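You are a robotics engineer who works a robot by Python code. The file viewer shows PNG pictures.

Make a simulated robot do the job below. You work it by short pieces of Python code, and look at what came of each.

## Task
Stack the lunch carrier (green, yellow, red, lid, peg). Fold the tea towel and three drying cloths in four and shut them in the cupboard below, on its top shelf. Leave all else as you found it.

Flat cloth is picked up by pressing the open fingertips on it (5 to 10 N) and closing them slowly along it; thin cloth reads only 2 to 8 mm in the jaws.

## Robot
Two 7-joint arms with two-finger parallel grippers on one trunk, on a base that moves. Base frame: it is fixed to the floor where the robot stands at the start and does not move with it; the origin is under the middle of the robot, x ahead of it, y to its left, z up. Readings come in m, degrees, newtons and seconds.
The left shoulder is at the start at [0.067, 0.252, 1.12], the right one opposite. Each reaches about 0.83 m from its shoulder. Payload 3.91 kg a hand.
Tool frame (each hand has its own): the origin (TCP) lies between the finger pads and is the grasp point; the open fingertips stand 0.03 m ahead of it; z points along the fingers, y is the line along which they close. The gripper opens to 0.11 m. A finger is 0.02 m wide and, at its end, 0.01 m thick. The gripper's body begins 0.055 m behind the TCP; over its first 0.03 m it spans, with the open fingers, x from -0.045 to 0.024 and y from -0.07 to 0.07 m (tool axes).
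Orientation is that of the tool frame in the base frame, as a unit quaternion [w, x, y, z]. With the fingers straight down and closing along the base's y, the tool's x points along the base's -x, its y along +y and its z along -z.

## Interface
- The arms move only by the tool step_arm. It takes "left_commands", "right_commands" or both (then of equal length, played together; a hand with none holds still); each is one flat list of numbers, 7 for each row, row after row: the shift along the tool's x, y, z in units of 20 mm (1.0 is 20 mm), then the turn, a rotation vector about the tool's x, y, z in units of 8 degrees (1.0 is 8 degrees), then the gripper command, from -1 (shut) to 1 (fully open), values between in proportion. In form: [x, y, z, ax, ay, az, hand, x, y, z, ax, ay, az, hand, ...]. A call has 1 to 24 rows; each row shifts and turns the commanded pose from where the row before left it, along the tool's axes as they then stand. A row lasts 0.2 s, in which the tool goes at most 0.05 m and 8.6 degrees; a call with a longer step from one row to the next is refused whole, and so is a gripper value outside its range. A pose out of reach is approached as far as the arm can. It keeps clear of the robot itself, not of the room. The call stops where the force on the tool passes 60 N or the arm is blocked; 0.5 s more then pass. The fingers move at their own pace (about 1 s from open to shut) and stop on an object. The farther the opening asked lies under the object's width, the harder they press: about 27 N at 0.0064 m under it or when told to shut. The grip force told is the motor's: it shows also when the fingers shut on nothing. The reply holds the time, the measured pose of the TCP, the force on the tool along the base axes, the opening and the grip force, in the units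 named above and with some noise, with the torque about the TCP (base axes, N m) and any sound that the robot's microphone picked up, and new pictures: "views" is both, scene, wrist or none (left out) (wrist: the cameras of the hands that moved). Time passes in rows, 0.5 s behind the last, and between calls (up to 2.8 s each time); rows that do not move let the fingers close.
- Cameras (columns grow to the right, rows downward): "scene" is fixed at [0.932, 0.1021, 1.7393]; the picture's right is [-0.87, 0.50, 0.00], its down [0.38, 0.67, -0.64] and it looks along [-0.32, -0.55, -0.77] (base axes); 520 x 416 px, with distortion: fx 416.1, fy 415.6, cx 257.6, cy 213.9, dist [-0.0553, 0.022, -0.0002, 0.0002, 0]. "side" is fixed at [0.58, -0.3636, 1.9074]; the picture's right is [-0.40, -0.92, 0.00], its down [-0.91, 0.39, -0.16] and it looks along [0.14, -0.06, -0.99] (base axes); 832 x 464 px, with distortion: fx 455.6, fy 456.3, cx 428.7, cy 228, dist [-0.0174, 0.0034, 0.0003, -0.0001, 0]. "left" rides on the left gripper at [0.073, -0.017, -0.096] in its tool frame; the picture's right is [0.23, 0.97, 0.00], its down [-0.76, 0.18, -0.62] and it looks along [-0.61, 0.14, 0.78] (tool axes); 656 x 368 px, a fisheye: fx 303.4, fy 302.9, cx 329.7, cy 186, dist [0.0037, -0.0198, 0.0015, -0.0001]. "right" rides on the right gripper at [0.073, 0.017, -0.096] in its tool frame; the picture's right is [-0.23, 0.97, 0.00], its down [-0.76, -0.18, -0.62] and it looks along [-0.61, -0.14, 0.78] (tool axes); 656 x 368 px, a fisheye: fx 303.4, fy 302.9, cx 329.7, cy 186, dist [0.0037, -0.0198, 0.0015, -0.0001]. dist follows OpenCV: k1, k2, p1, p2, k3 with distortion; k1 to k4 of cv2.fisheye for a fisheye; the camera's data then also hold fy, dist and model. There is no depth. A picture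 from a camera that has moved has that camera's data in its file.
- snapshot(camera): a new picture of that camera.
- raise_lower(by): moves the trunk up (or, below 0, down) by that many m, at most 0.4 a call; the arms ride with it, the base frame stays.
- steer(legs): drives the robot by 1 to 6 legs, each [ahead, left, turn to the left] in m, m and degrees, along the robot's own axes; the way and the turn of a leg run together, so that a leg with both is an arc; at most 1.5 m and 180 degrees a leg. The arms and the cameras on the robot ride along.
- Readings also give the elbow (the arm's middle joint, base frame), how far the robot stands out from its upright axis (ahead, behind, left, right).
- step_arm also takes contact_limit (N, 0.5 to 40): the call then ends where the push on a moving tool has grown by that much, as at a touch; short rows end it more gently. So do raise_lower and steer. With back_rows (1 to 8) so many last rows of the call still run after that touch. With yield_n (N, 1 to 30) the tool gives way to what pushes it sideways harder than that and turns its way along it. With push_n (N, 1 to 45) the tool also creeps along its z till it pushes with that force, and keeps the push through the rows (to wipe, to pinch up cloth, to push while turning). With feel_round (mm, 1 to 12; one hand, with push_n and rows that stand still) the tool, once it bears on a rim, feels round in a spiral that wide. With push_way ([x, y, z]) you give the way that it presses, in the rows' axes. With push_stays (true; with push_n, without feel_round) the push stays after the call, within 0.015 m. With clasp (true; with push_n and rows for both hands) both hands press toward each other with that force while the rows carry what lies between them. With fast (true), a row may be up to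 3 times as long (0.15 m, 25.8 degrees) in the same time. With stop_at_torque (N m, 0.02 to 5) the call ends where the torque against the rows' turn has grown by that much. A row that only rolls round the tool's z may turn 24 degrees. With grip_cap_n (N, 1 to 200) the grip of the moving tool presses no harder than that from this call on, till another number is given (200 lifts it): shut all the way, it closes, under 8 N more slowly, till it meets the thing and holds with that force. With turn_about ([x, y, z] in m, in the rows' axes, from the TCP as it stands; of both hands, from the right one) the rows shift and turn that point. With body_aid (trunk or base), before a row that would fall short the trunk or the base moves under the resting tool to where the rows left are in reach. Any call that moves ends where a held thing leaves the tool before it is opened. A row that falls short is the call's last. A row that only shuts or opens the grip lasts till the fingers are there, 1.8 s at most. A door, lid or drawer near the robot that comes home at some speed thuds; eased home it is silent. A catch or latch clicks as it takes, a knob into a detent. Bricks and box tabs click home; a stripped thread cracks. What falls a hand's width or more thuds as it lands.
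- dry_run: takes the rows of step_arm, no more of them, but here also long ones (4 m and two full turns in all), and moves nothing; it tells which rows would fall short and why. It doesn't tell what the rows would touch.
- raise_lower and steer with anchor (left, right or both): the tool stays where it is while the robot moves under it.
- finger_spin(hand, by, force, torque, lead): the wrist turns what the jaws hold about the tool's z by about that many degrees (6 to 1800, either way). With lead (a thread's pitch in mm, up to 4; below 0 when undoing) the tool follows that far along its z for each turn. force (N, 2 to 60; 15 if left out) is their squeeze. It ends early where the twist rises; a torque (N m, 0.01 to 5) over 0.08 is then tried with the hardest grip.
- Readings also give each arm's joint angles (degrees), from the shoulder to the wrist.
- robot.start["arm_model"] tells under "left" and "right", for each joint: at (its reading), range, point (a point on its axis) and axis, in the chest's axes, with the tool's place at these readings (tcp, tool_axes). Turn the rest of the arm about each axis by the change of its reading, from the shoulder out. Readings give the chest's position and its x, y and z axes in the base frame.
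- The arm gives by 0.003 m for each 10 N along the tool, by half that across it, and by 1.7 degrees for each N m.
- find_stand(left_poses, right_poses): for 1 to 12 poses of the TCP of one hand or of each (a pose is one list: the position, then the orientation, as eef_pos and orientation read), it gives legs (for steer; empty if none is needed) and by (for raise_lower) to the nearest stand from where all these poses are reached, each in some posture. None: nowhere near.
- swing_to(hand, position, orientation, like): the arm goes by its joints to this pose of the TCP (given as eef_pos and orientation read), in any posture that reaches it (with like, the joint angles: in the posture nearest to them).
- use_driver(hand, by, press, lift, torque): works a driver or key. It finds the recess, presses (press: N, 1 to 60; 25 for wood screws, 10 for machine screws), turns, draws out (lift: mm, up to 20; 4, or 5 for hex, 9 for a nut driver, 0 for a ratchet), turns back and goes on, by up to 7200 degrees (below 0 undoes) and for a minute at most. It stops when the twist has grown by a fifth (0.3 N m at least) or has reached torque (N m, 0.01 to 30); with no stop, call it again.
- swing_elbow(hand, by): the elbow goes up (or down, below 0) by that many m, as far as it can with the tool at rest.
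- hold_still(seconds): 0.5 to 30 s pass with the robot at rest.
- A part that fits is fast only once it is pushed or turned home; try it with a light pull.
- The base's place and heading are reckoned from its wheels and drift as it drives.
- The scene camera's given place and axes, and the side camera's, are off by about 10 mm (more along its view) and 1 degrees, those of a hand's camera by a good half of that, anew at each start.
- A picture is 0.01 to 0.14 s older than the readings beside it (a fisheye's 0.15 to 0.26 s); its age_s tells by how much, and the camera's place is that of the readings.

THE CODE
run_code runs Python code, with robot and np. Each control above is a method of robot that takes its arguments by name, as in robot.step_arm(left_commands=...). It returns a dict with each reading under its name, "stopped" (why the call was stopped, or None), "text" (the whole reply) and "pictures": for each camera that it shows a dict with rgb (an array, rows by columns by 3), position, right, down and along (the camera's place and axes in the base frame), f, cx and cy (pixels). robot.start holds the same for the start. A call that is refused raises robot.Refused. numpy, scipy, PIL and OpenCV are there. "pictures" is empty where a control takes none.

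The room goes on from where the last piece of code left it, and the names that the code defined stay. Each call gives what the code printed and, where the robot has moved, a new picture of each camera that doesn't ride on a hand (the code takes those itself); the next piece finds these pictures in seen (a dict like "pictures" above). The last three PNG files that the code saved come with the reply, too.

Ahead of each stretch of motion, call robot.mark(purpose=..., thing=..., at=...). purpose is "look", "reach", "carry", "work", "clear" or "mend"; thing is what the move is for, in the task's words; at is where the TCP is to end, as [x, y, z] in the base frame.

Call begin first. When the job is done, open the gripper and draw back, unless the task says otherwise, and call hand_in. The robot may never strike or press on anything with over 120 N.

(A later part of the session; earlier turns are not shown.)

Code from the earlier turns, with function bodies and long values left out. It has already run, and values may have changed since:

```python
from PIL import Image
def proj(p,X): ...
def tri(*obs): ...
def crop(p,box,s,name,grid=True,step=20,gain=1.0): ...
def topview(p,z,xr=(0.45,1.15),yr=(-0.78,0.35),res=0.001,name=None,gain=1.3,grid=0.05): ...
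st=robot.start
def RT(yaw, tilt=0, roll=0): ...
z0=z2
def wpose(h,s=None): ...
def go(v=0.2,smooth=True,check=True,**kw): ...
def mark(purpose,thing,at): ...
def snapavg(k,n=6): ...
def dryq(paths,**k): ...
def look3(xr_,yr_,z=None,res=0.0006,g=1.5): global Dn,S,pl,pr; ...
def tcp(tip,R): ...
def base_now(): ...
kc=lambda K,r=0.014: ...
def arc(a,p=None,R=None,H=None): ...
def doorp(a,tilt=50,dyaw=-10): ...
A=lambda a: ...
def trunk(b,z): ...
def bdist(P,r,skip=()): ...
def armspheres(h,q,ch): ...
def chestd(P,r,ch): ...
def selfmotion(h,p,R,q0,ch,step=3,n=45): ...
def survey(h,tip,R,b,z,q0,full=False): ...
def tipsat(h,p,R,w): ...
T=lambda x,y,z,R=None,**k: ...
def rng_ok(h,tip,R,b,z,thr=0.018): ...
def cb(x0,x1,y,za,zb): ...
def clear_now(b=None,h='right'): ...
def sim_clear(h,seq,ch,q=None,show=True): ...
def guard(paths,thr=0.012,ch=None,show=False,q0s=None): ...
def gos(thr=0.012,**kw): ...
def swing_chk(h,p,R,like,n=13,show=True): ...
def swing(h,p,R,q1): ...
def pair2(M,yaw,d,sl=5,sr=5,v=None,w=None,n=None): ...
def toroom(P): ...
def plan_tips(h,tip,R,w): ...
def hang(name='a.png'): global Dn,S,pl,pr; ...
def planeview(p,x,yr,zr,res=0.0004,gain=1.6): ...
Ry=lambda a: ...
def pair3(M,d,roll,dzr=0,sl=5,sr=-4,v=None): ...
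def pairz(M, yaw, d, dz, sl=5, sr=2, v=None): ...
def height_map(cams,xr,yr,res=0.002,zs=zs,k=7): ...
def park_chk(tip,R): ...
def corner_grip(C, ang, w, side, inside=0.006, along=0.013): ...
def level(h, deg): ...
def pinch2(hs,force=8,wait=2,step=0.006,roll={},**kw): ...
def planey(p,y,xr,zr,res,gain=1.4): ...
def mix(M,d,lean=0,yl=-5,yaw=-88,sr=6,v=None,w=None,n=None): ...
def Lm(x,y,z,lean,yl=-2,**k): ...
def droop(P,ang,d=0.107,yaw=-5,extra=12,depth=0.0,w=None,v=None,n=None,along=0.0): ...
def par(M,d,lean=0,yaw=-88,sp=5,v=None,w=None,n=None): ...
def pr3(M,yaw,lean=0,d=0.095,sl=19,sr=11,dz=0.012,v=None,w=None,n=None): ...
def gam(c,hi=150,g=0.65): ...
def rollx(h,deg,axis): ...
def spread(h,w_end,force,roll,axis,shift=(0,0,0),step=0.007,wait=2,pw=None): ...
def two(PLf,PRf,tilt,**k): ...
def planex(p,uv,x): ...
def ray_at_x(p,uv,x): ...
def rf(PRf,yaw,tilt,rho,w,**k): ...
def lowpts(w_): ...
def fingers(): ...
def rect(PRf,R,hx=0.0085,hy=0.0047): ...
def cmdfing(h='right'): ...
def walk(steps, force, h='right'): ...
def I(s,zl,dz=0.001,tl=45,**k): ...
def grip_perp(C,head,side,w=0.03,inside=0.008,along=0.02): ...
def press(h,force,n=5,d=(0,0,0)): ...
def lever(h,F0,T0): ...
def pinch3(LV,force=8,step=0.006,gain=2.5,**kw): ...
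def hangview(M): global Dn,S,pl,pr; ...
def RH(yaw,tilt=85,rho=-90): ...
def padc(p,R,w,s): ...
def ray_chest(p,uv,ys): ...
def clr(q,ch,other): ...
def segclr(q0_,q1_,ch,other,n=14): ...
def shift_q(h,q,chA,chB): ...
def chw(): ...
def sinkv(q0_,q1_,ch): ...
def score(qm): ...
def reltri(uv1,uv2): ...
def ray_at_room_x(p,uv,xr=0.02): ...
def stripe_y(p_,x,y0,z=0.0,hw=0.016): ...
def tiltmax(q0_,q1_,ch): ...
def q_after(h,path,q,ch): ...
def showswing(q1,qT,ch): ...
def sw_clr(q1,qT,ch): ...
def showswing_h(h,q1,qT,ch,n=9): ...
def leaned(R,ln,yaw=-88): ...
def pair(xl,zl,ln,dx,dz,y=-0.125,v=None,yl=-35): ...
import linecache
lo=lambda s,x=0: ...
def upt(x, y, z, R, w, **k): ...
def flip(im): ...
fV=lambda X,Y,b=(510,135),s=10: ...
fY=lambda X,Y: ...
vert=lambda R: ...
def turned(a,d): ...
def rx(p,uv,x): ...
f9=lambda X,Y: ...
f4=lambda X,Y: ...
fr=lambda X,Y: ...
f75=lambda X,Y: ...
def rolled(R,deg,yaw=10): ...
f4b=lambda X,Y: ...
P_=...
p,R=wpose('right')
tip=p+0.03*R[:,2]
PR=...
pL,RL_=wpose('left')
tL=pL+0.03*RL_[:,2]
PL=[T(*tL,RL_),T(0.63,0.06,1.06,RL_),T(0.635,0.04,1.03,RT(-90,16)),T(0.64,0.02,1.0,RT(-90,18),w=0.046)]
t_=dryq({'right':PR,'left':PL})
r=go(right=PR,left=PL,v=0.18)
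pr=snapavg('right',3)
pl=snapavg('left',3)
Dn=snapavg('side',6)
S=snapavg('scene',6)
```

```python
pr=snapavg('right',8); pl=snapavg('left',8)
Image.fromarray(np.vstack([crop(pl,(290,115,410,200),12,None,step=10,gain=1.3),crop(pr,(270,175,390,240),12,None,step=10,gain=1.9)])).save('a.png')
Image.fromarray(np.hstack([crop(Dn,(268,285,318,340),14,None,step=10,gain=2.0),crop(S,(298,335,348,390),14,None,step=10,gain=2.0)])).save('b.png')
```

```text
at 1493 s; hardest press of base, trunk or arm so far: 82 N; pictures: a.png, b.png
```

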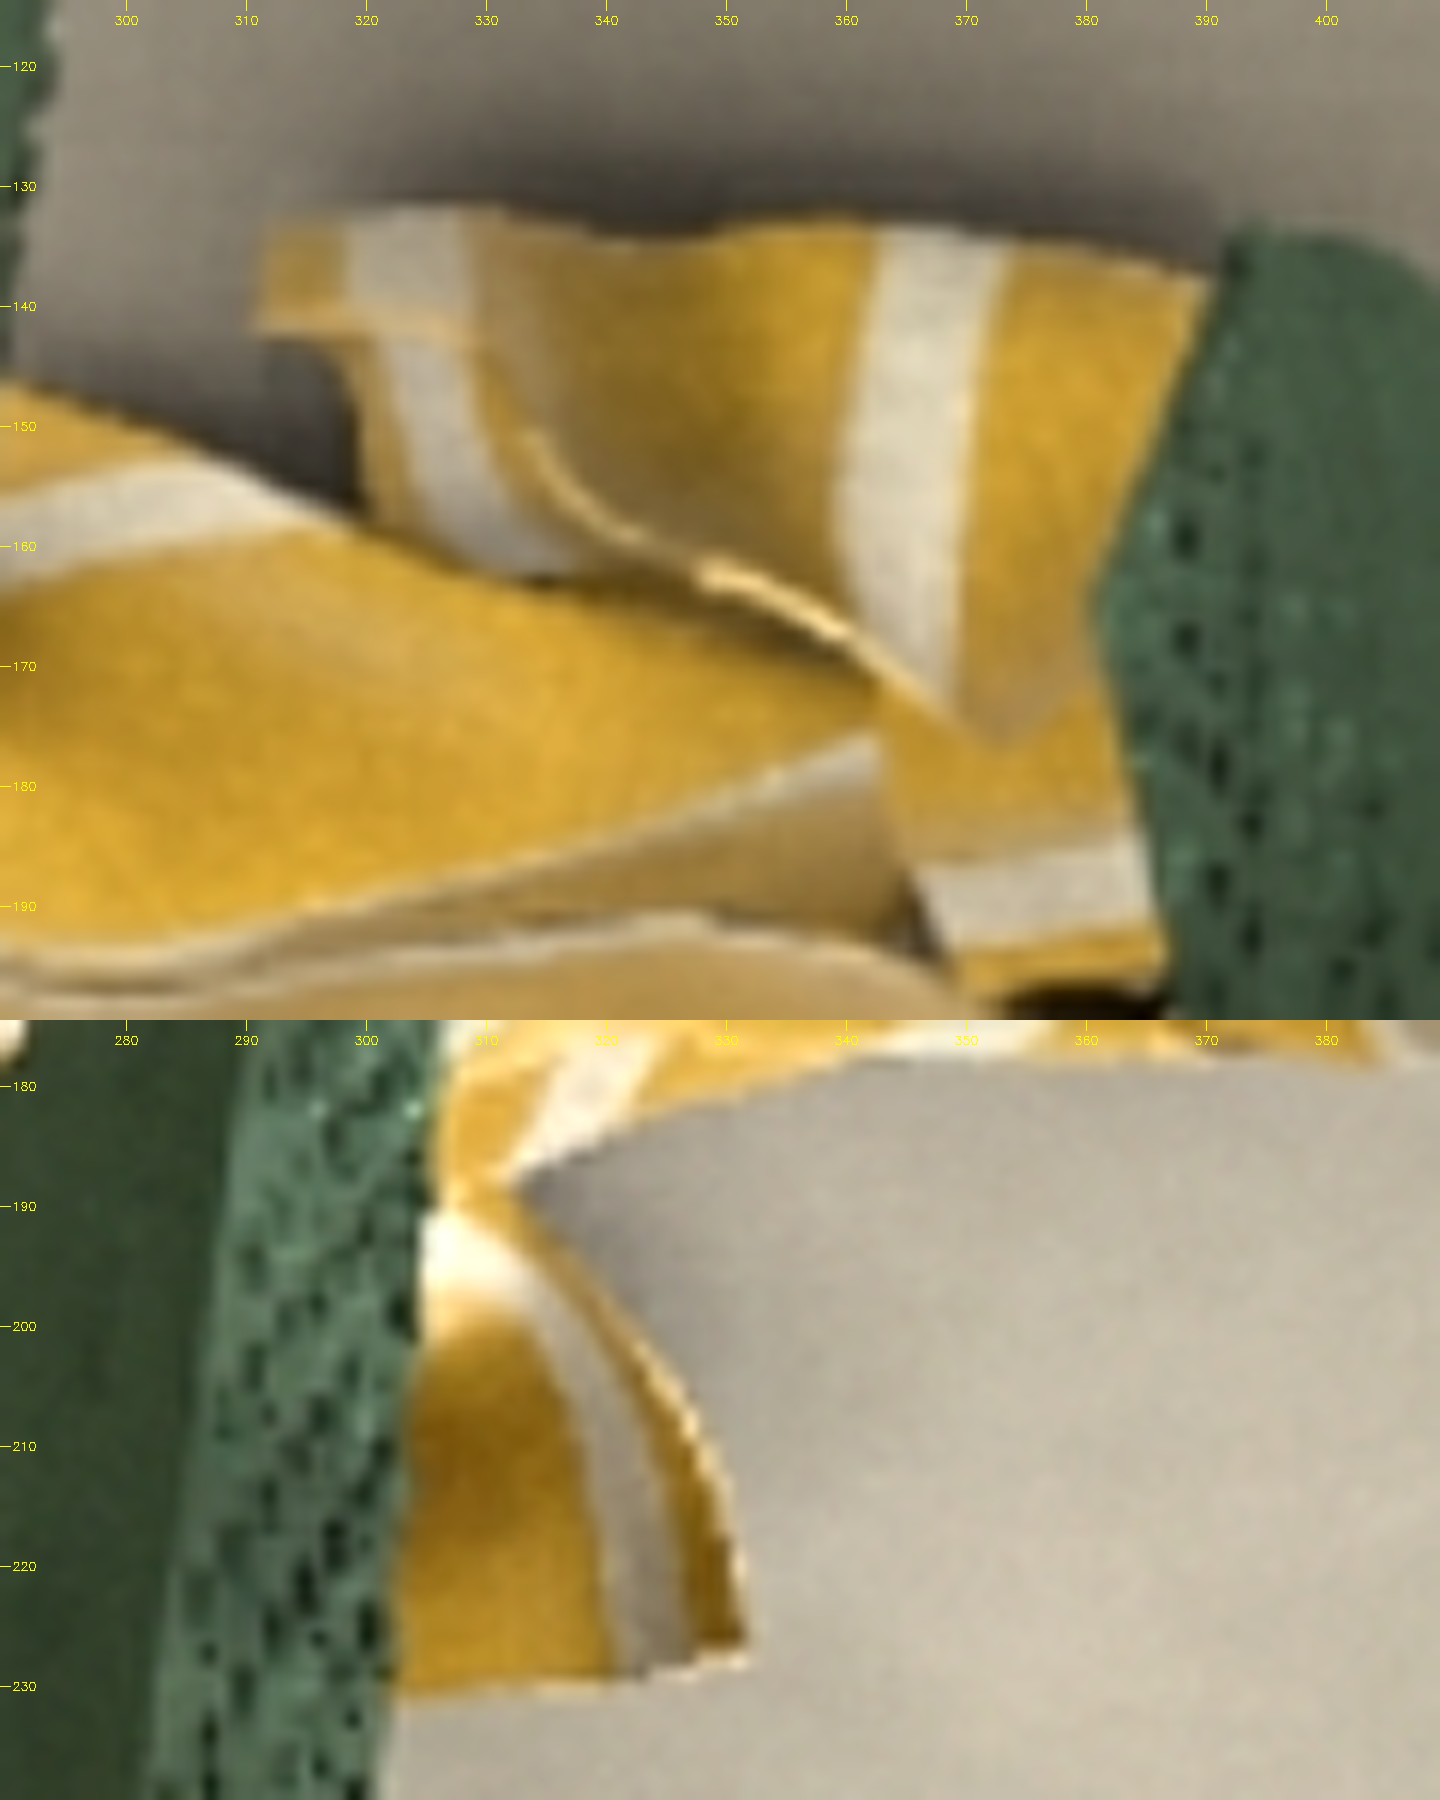

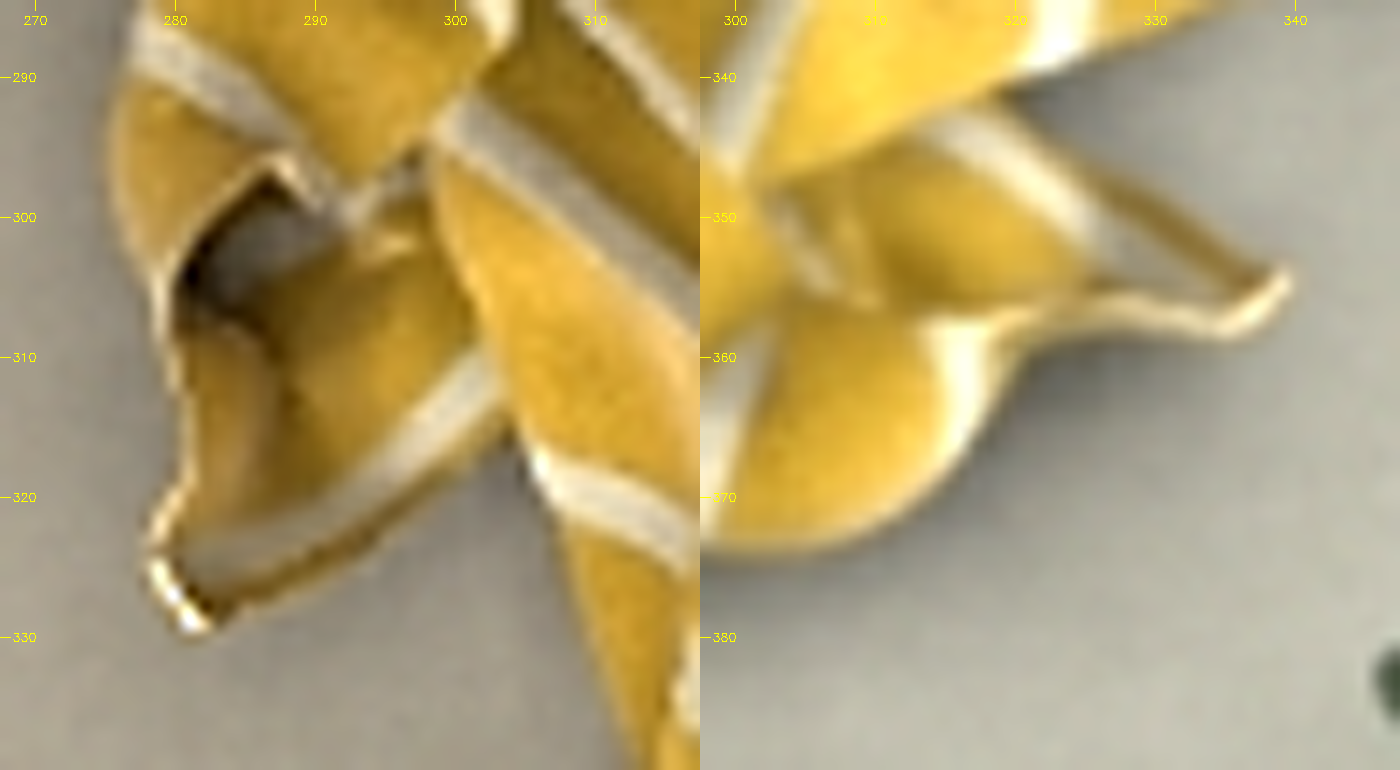

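```python
look3((0.46,0.88),(-0.32,0.08),res=0.0006)
for h in('left','right'):
    p,R=wpose(h); print(h,(p+0.03*R[:,2]).round(4),R.round(2),st[h+'_gripper_width'],np.round(st[h+'_joint angles']))
print(base_now())
print(tri((pl,(311,142)),(pr,(332,228))), tri((pl,(311,142)),(pr,(332,228)),(Dn,(282,329.5)),(S,(339.5,354.5))))
ks=[k for k in linecache.cache if k.startswith('code')]
src={k:''.join(linecache.cache[k][2]) for k in ks}
print(ks[-5:],len(ks))
```

```text
left [0.6401 0.0192 0.9996] [[ 0.    1.   -0.  ]
 [ 0.95 -0.   -0.31]
 [-0.31 -0.   -0.95]] 0.0461 [102.  44. -81. 104.  97. -80. -35.]
right [ 0.5813 -0.2348  1.0095] [[-0.03 -1.    0.01]
 [-0.97  0.04  0.24]
 [-0.24 -0.   -0.97]] 0.0458 [ 120.   42. -100.  122.   98.  -70.   -5.]
[ 0.1786 -0.1611  4.5303]
(array([ 0.6317, -0.0489,  0.9456]), [0.0004, 0.0004]) (array([ 0.6336, -0.0597,  0.9434]), [0.0059, 0.008, 0.0051, 0.0047])
['code540', 'code541', 'code542', 'code543', 'code544'] 545
at 1493 s; hardest press of base, trunk or arm so far: 82 N; pictures: a.png, b.png
```

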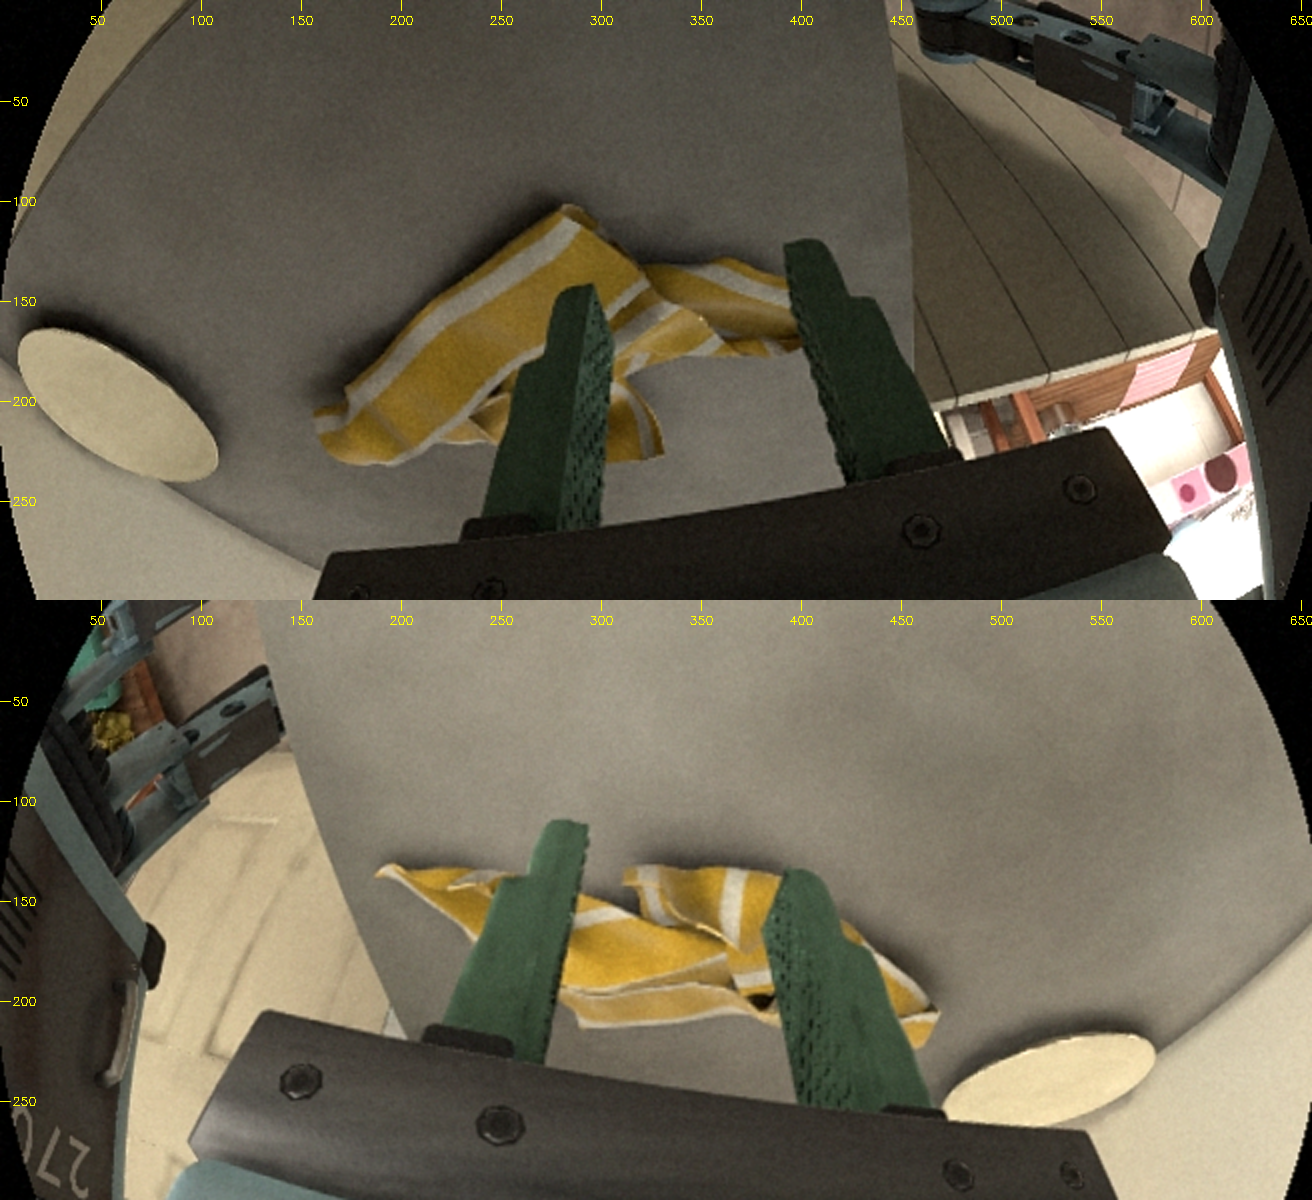

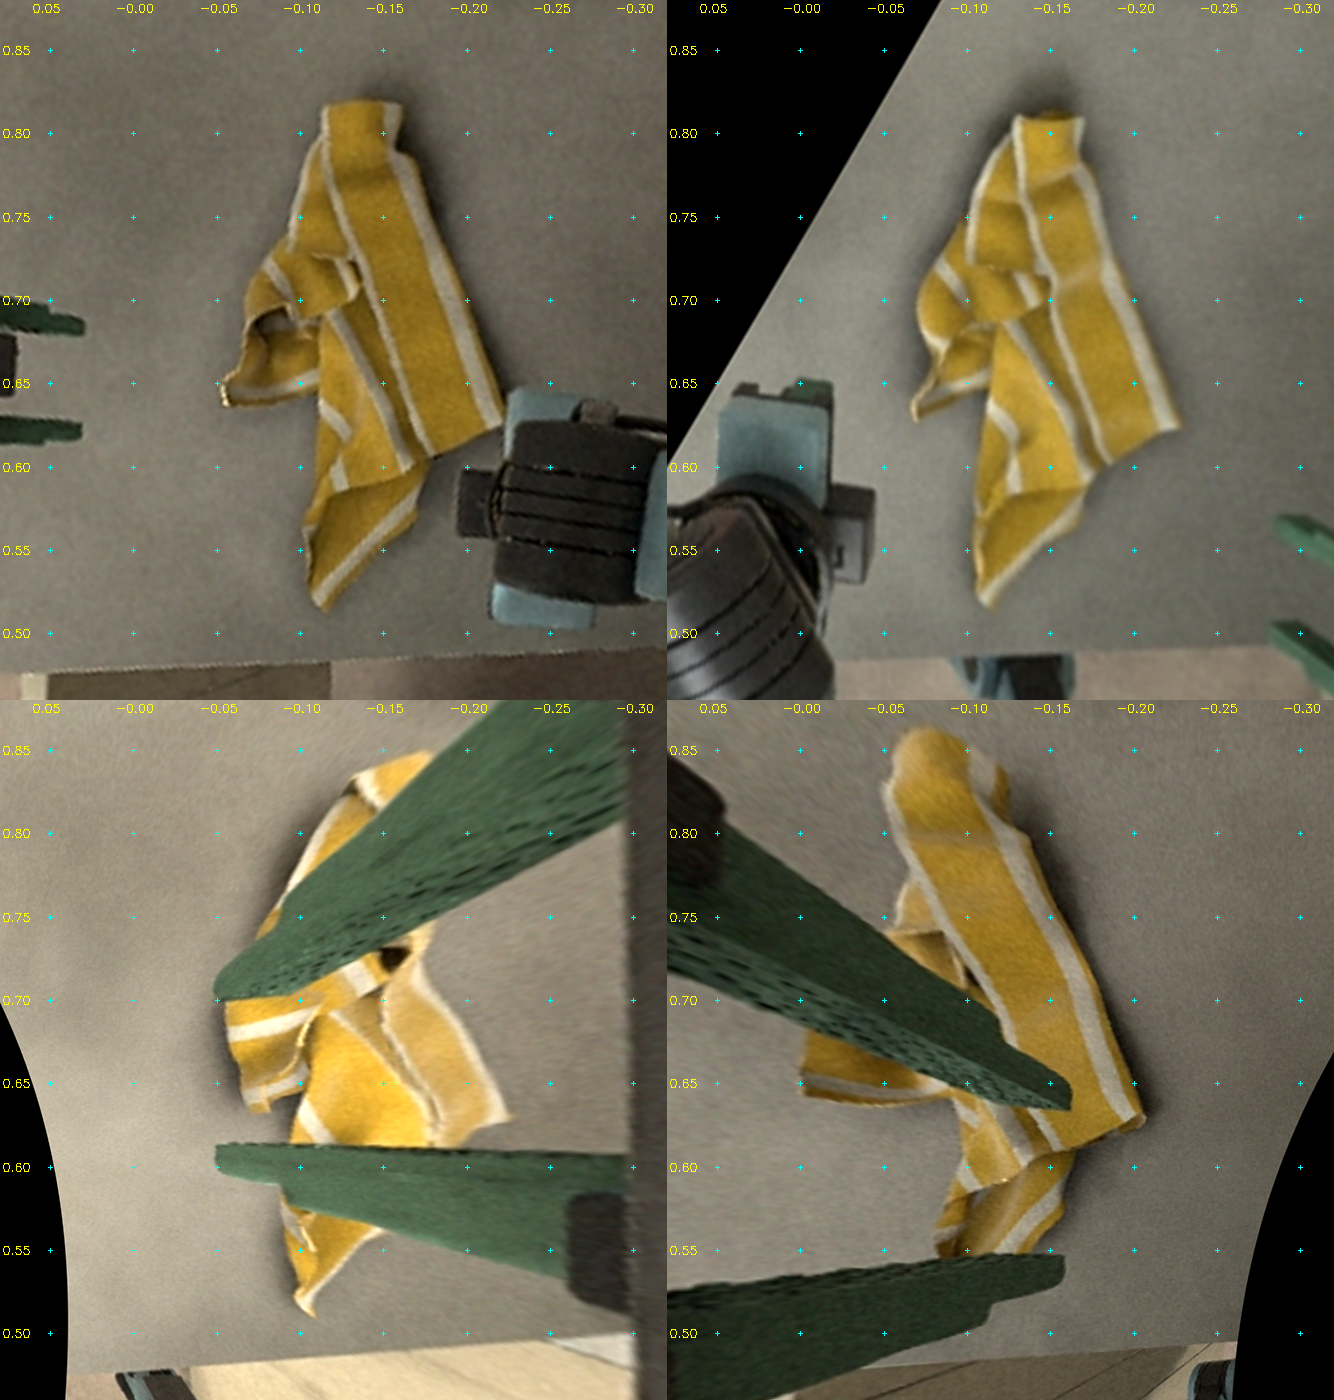

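```python
for k in ('left','right'): print(k,[j['range'] for j in robot.start['arm_model'][k]['joints']] if 'joints' in robot.start['arm_model'][k] else robot.start['arm_model'][k])
RB=RT(-180,-25)
PB=[T(0.635,-0.03,0.99,RT(-135,0),w=0.036),T(0.637,-0.051,0.962,RB),T(0.651,-0.052,0.927,RB,v=0.08)]
PB2=[T(0.648,-0.048,0.955,RB),T(0.64,-0.015,0.985,RT(-135,5)),T(0.635,0.005,0.995,RT(-100,25))]
print(guard({'left':PB+PB2},None,ch=chw(),show=True)); print(dryq({'left':PB+PB2}))
for yw in (-45,-30,-15):
    PD=[T(0.56,-0.18,1.0,RT(30,12)),T(0.548,-0.125,0.955,RT(yw,10)),T(0.548,-0.125,0.915,RT(yw,10))]
    print(yw,guard({'right':PD},None,ch=chw(),show=True)); print(dryq({'right':PD}))
```

```text
left {'at': [137.49, 3.73, -84.7, 88.23, 109.42, -96.88, 86.43], 'range': [[-66.0, 170.0], [-23.0, 147.0], [-147.0, 147.0], [2.0, 144.0], [-164.0, 164.0], [-115.0, 115.0], [-172.0, 172.0]], 'point': [[0.02, 0.182, 0.0], [0.02, 0.252, 0.0], [0.0873, 0.2585, 0.0734], [0.2437, 0.2439, 0.2481], [0.2636, 0.1493, 0.2831], [0.2629, -0.0577, 0.3109], [0.2887, -0.0577, 0.2623]], 'axis': [[0.0, -1.0, 0.0], [-0.7371, 0.0, 0.6758], [-0.6743, -0.0651, -0.7356], [0.738, -0.0921, -0.6685], [0.0034, 0.9911, -0.1328], [-0.8818, -0.0597, -0.4679], [-0.4686, -0.0009, 0.8834]], 'slides': [False, False, False, False, False, False, False], 'tcp': [0.3519, -0.0576, 0.143], 'tool_axes': [[-0.8834, 0.0025, -0.4686], [0.0018, 1.0, 0.002], [0.4686, 0.0009, -0.8834]]}
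right {'at': [22.01, 115.12, 22.73, 119.12, 118.84, -90.67, 35.4], 'range': [[-66.0, 170.0], [-23.0, 147.0], [-147.0, 147.0], [2.0, 144.0], [-164.0, 164.0], [-115.0, 115.0], [-172.0, 172.0]], 'point': [[0.02, -0.182, 0.0], [0.02, -0.252, 0.0], [0.0041, -0.3424, 0.0393], [-0.0112, -0.5484, 0.1511], [0.065, -0.5123, 0.2099], [0.2133, -0.3904, 0.2921], [0.2395, -0.3907, 0.2438]], 'axis': [[0.0, -1.0, 0.0], [-0.9271, 0.0, -0.3748], [-0.1591, -0.9054, 0.3936], [-0.6711, 0.3916, 0.6295], [0.71, 0.5839, 0.3937], [0.5107, -0.8118, 0.2831], [0.4766, -0.0067, -0.8791]], 'slides': [False, False, False, False, False, False, False], 'tcp': [0.3038, -0.3916, 0.1251], 'tool_axes': [[-0.8791, -0.0056, -0.4765], [-0.0017, 1.0, -0.0086], [0.4766, -0.0067, -0.8791]]}
   left 0 [ 0.635 -0.03   1.02 ] min 0.154 counter14 [108  28 -88 101  89 -92 -66] elbow [0.5  0.25 1.2 ] err 0.000
   left 1 [ 0.624 -0.051  0.989] min 0.111 counter14 [108  29 -98 119  61 -82 -90] elbow [0.49 0.25 1.2 ] err 0.000
   left 2 [ 0.638 -0.052  0.954] min 0.076 counter14 [ 105   28 -100  115   57  -79  -91] elbow [0.5  0.25 1.18] err 0.000
   left 3 [ 0.635 -0.048  0.982] min 0.090 counter14 [108  29 -98 117  60 -81 -92] elbow [0.49 0.25 1.2 ] err 0.000
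   left 4 [ 0.642 -0.013  1.015] min 0.116 counter14 [106  30 -87  98  93 -90 -71] elbow [0.49 0.26 1.19] err 0.000
   left 5 [0.637 0.017 1.022] min 0.146 counter12 [100  44 -80 102 103 -78 -48] elbow [0.44 0.32 1.17] err 0.000
(np.float64(0.07647059713106122), 'left2counter14')
every row is in reach
   right 0 [ 0.555 -0.183  1.029] min 0.096 frame4 [ 124   26 -103  125   86  -73   74] elbow [ 0.55 -0.5   1.28] err 0.000
   right 1 [ 0.544 -0.121  0.985] min 0.119 counter13 [ 118    7 -105  109   90  -83  151] elbow [ 0.57 -0.39  1.25] err 0.000
   right 2 [ 0.544 -0.121  0.945] min 0.079 counter13 [ 115    6 -108  108   85  -80  152] elbow [ 0.57 -0.39  1.23] err 0.000
-45 (np.float64(0.0790666508000332), 'right2counter13')
every row is in reach
   right 0 [ 0.555 -0.183  1.029] min 0.096 frame4 [ 124   26 -103  125   86  -73   74] elbow [ 0.55 -0.5   1.28] err 0.000
   right 1 [ 0.543 -0.122  0.985] min 0.119 counter13 [ 118    8 -105  111   87  -81  138] elbow [ 0.57 -0.4   1.25] err 0.000
   right 2 [ 0.543 -0.122  0.945] min 0.079 counter13 [ 115    7 -109  110   83  -79  139] elbow [ 0.57 -0.39  1.23] err 0.000
-30 (np.float64(0.07906679504625039), 'right2counter13')
every row is in reach
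   right 0 [ 0.555 -0.183  1.029] min 0.096 frame4 [ 124   26 -103  125   86  -73   74] elbow [ 0.55 -0.5   1.28] err 0.000
   right 1 [ 0.543 -0.124  0.985] min 0.119 counter13 [ 118    9 -105  114   85  -80  124] elbow [ 0.57 -0.41  1.25] err 0.000
   right 2 [ 0.543 -0.124  0.945] min 0.079 counter13 [ 115    8 -109  112   80  -77  125] elbow [ 0.57 -0.4   1.23] err 0.000
-15 (np.float64(0.07906702023936499), 'right2counter13')
every row is in reach
at 1493 s; hardest press of base, trunk or arm so far: 82 N; pictures: scene, side
```

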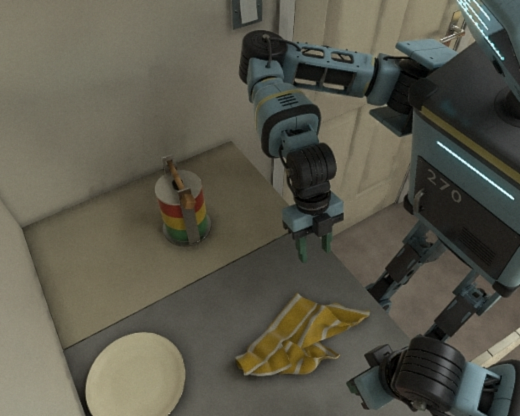

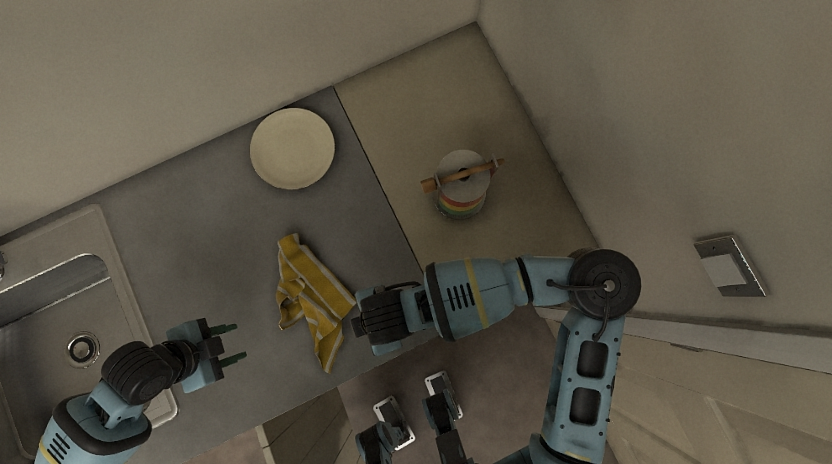

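```python
mark('mend','yellow drying cloth',PB[-1]['p'])
r=go(left=[T(0.635,-0.03,0.99,RT(-135,0),w=0.04),T(0.637,-0.051,0.960,RB)],v=0.18); assert not r['stopped']
pl=snapavg('left',2); pr=snapavg('right',2)
Image.fromarray(np.vstack([crop(pl,(150,20,550,240),3,None,step=50,gain=1.4),crop(pr,(150,50,550,270),3,None,step=50,gain=1.4)])).save('a.png')
print(proj(pl,[0.6317,-0.0489,0.9456]),proj(pr,[0.6317,-0.0489,0.9456]))
```

```text
left pos [ 0.6247 -0.0509  0.9867] z [ 0.42  0.   -0.91] y [-0. -1. -0.] w 0.04 gf 0.1 F [0.9, 0.1, 1.1] T [-0.03, 0.18, 0.01] q [109  28 -99 119  60 -81 -90] elbow [0.4909, 0.269, 1.2028]
  > left joints allow a turn about the tool's z of: [90.0, -290.0]
  > hardest press of base, trunk or arm so far: 82 N
  > stops so far: 2
[329.4684 145.0872] [332.4821 228.5553]
at 1497 s; hardest press of base, trunk or arm so far: 82 N; pictures: scene, side, a.png
```

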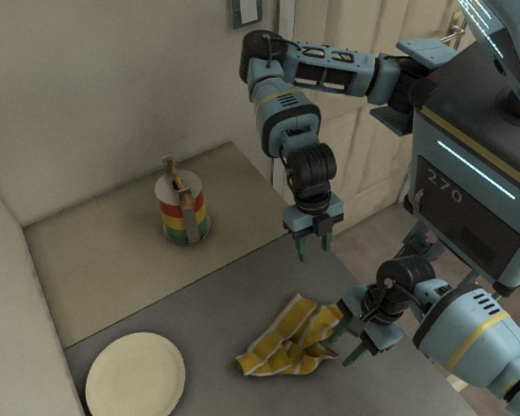

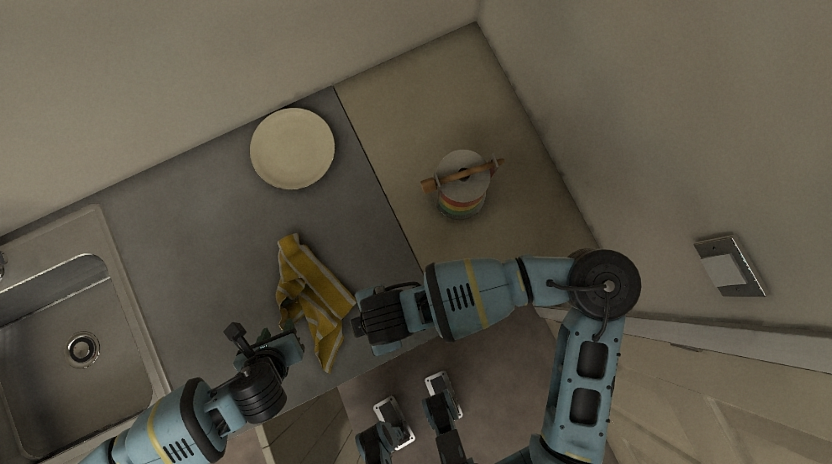

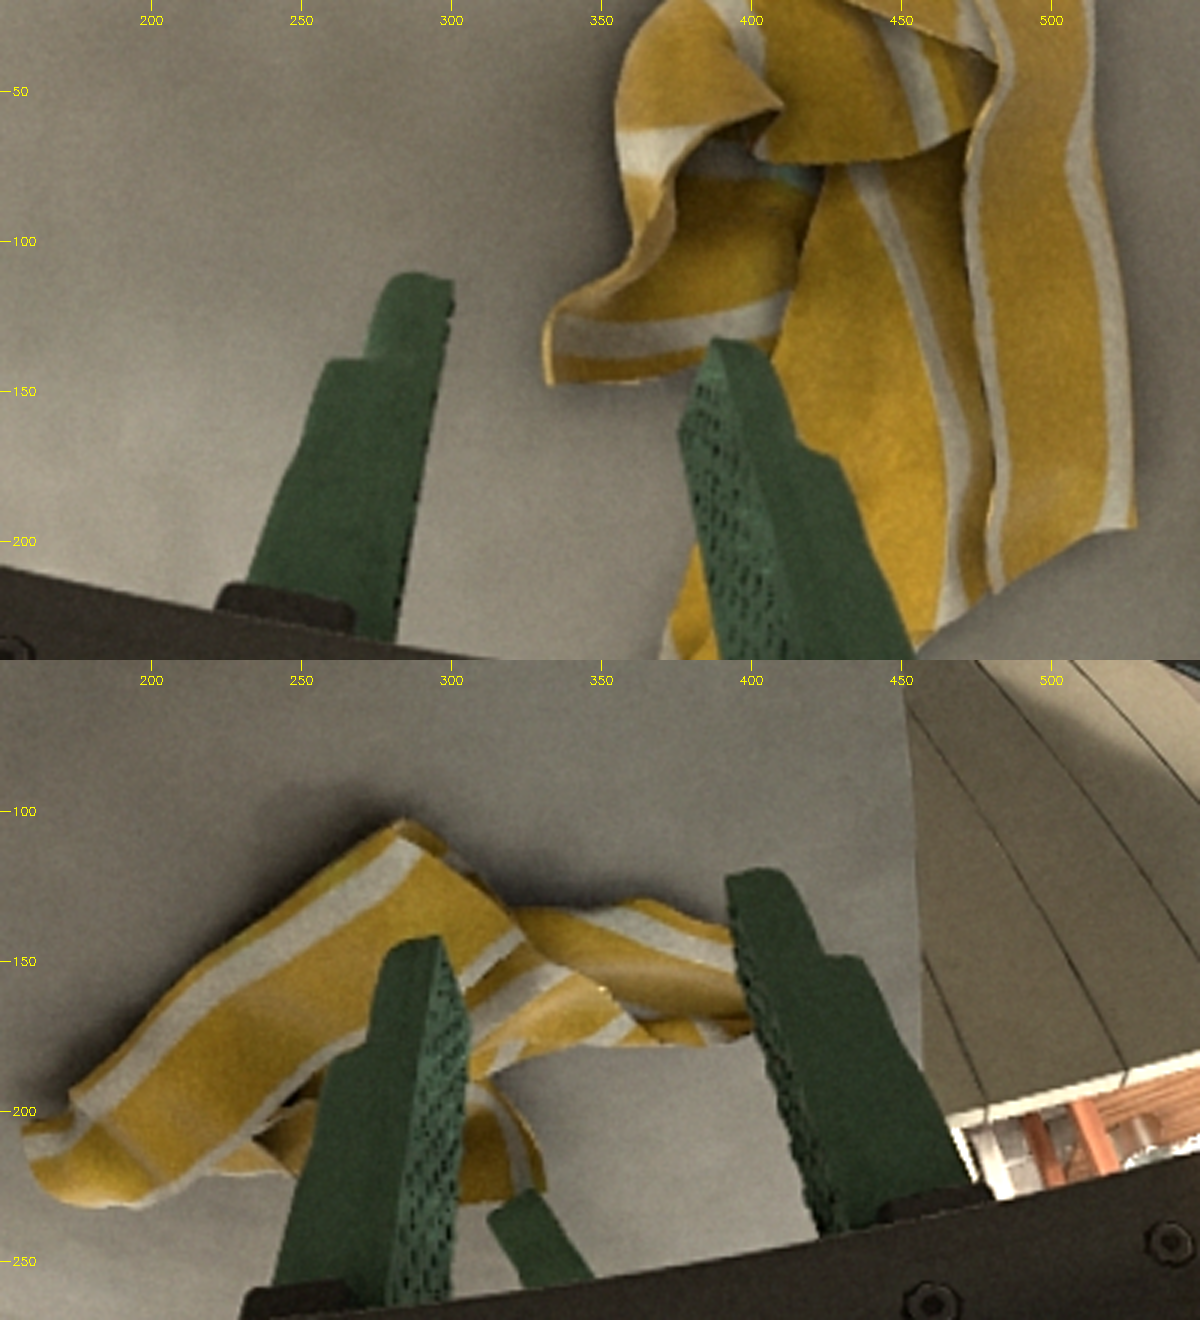

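```python
mark('mend','yellow drying cloth',tcp((0.648,-0.054,0.925),RB))
r=go(left=[T(0.648,-0.054,0.925,RB,v=0.1),T(0.648,-0.054,0.925,RB,w=0.0,n=5)],v=0.12); assert not r['stopped']
print(st['left_gripper_width'])
RDp=RT(-30,10)
pR,RR_=wpose('right'); tipR=pR+0.03*RR_[:,2]
PL_=[T(0.646,-0.05,0.955,RB),T(0.64,-0.025,0.975,RT(-140,3)),T(0.638,-0.005,0.98,RT(-105,22))]
PR_=[T(0.575,-0.225,1.005,RT(70,13)),T(0.56,-0.185,0.99,RT(20,12)),T(0.547,-0.13,0.965,RDp,w=0.04)]
print(guard({'left':PL_,'right':PR_},0.02,ch=chw()))
mark('mend','yellow drying cloth',PR_[-1]['p'])
r=go(left=PL_,right=PR_,v=0.15); assert not r['stopped']
look3((0.46,0.88),(-0.32,0.08),z=z0+0.002,res=0.0006)
```

```text
left pos [ 0.6362 -0.0542  0.9514] z [ 0.42 -0.   -0.91] y [-0. -1.  0.] w 0.002 gf 12.9 F [1.3, -0.2, 0.8] T [0.01, 0.2, 0.05] q [ 105   27 -102  115   56  -78  -90] elbow [0.493, 0.262, 1.182]
  > left_mean force: [1.2, -0.19, 0.7]
  > right_mean force: [-0.85, -0.28, -0.06]
  > left joints allow a turn about the tool's z of: [110.0, -330.0]
  > hardest press of base, trunk or arm so far: 82 N
  > stops so far: 2
0.002
(np.float64(0.08806743483257265), 'left0counter13')
left pos [0.6418 0.0057 1.0071] z [-0.1  -0.36 -0.93] y [ 0.96 -0.26  0.  ] w 0.002 gf 13.3 F [0.7, -0.8, -0.9] T [0.05, 0.1, -0.04] q [100  40 -83  99 101 -79 -52] elbow [0.4509, 0.3252, 1.1689]
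right pos [ 0.5439 -0.1266  0.9944] z [ 0.15 -0.09 -0.98] y [0.5  0.86 0.  ] w 0.0398 gf 0.2 F [-0.4, -1.5, -1.0] T [0.17, -0.07, 0.05] q [ 119    9 -104  112   88  -82  138] elbow [0.5651, -0.3841, 1.26]
  > left joints allow a turn about the tool's z of: [120.0, -230.0]
  > right joints allow a turn about the tool's z of: [30.0, -310.0]
  > hardest press of base, trunk or arm so far: 82 N
  > stops so far: 2
at 1508 s; hardest press of base, trunk or arm so far: 82 N; pictures: scene, side, a.png, b.png
```

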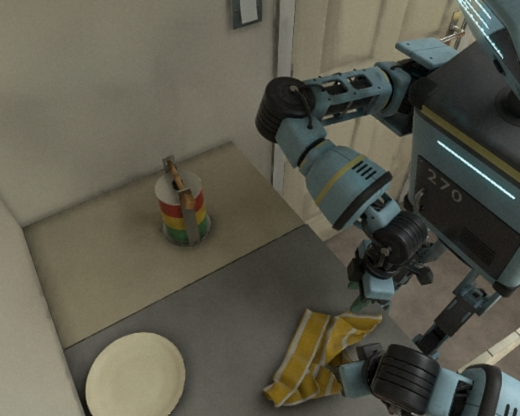

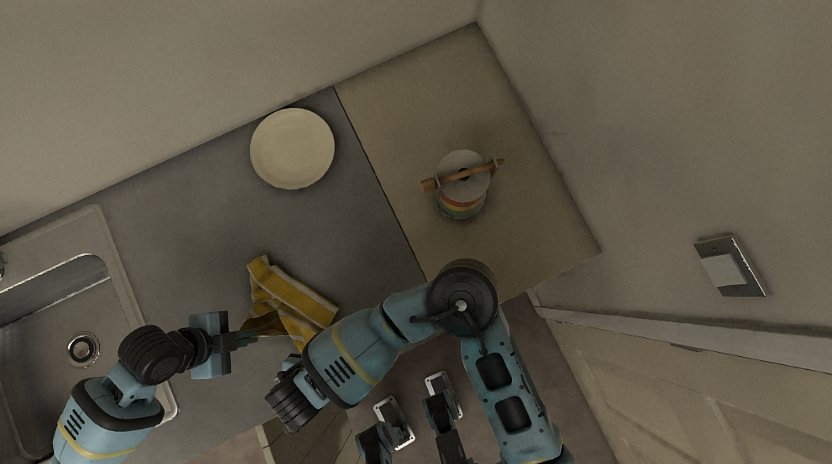

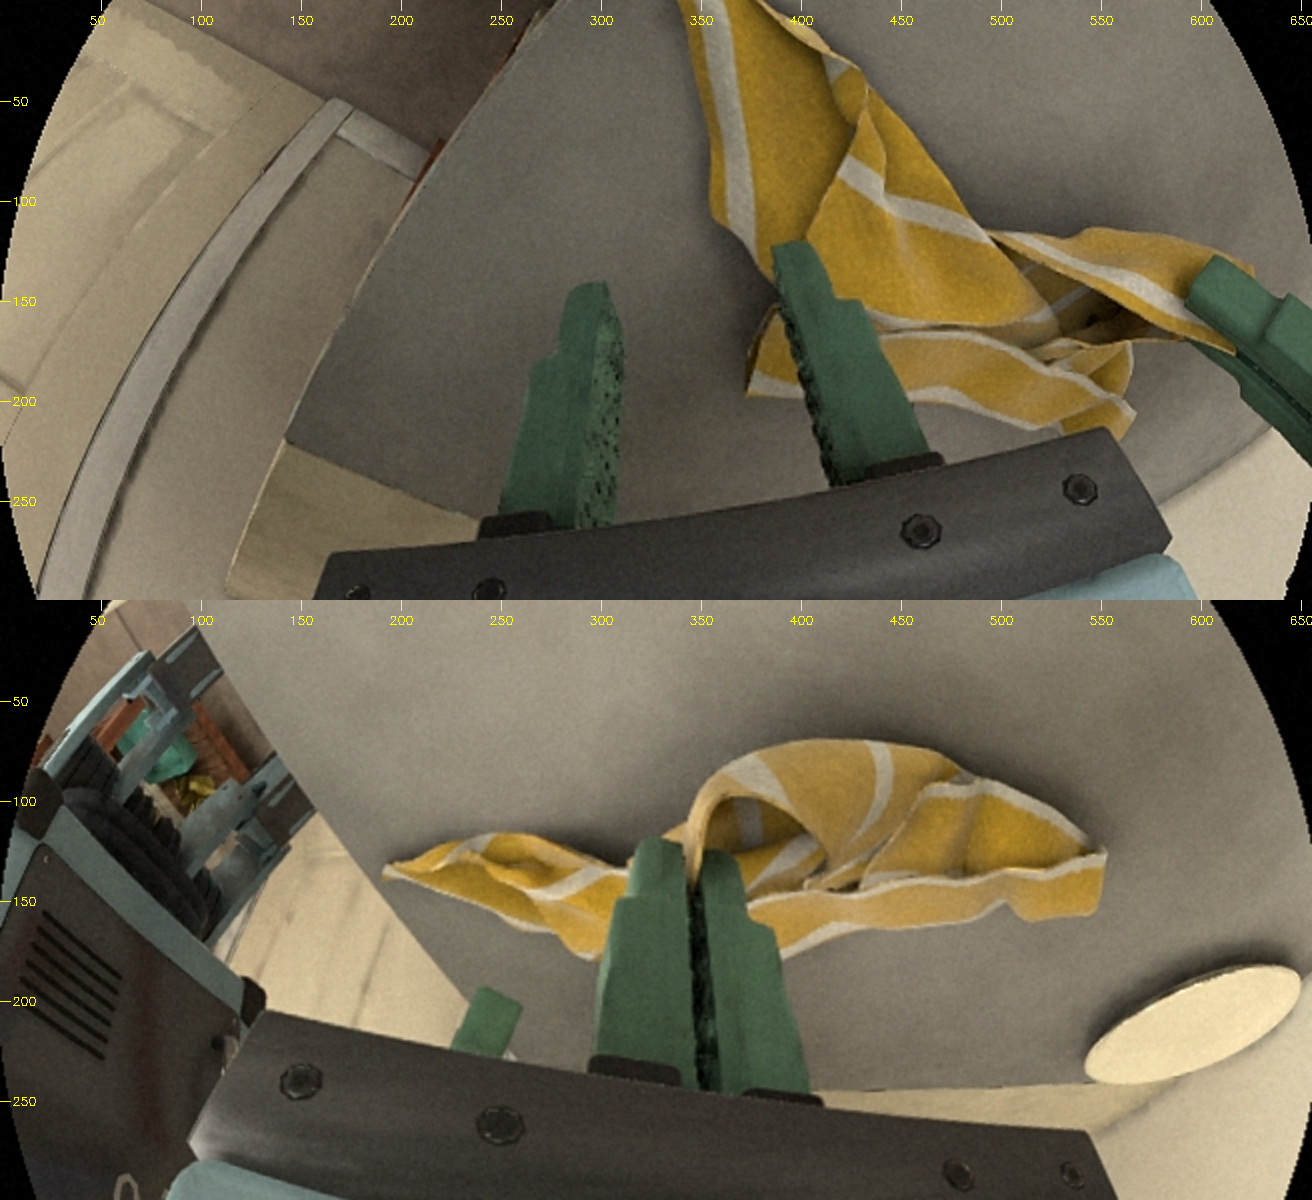

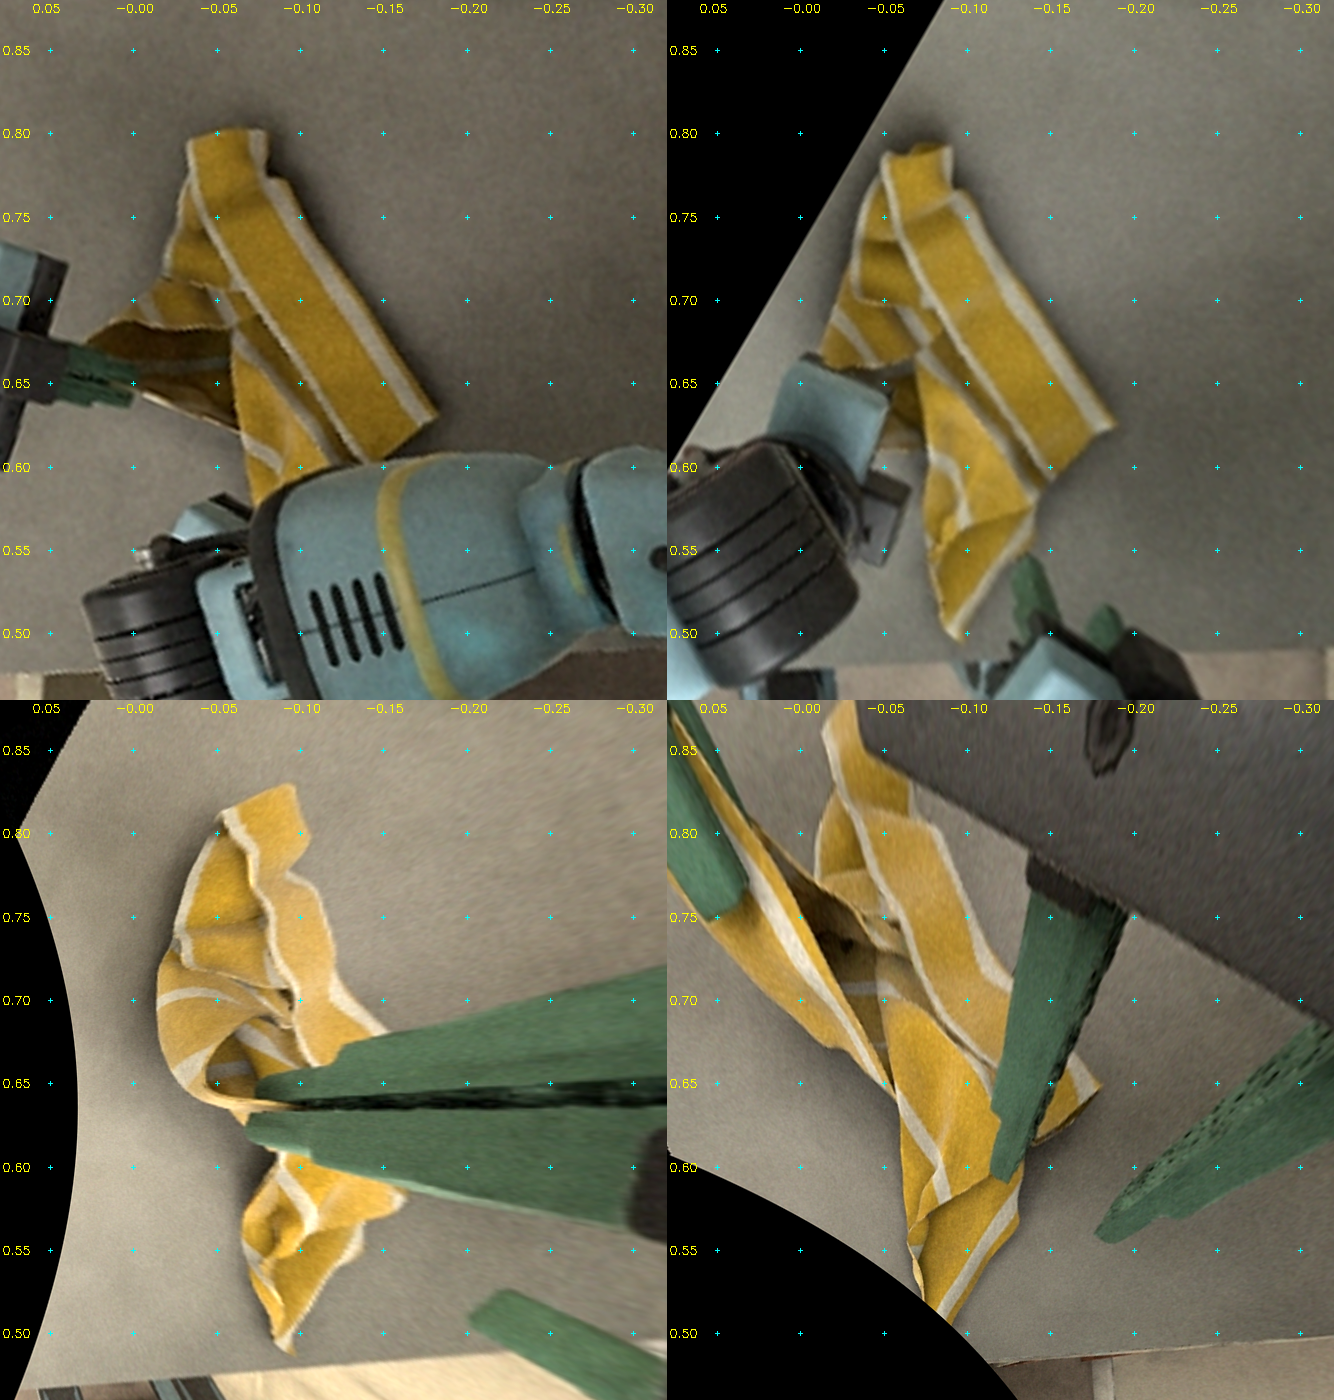

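```python
pr=snapavg('right',3); pl=snapavg('left',3); S=snapavg('scene',4)
Tt=[topview(p_,z0+0.002,(0.47,0.61),(-0.17,-0.03),0.00022,None,gain=1.6,grid=0.02) for p_ in (S,pl,pr)]
Image.fromarray(np.hstack(Tt)).save('b.png')
Image.fromarray(np.hstack([crop(pl,(180,90,320,200),6,None,step=20,gain=1.4),crop(pr,(320,0,470,110),6,None,step=20,gain=1.6)])).save('a.png')
print(pl['position'],pr['position'])
```

```text
[0.6492 0.1074 1.0708] [ 0.4681 -0.0725  1.0769]
at 1508 s; hardest press of base, trunk or arm so far: 82 N; pictures: b.png, a.png
```

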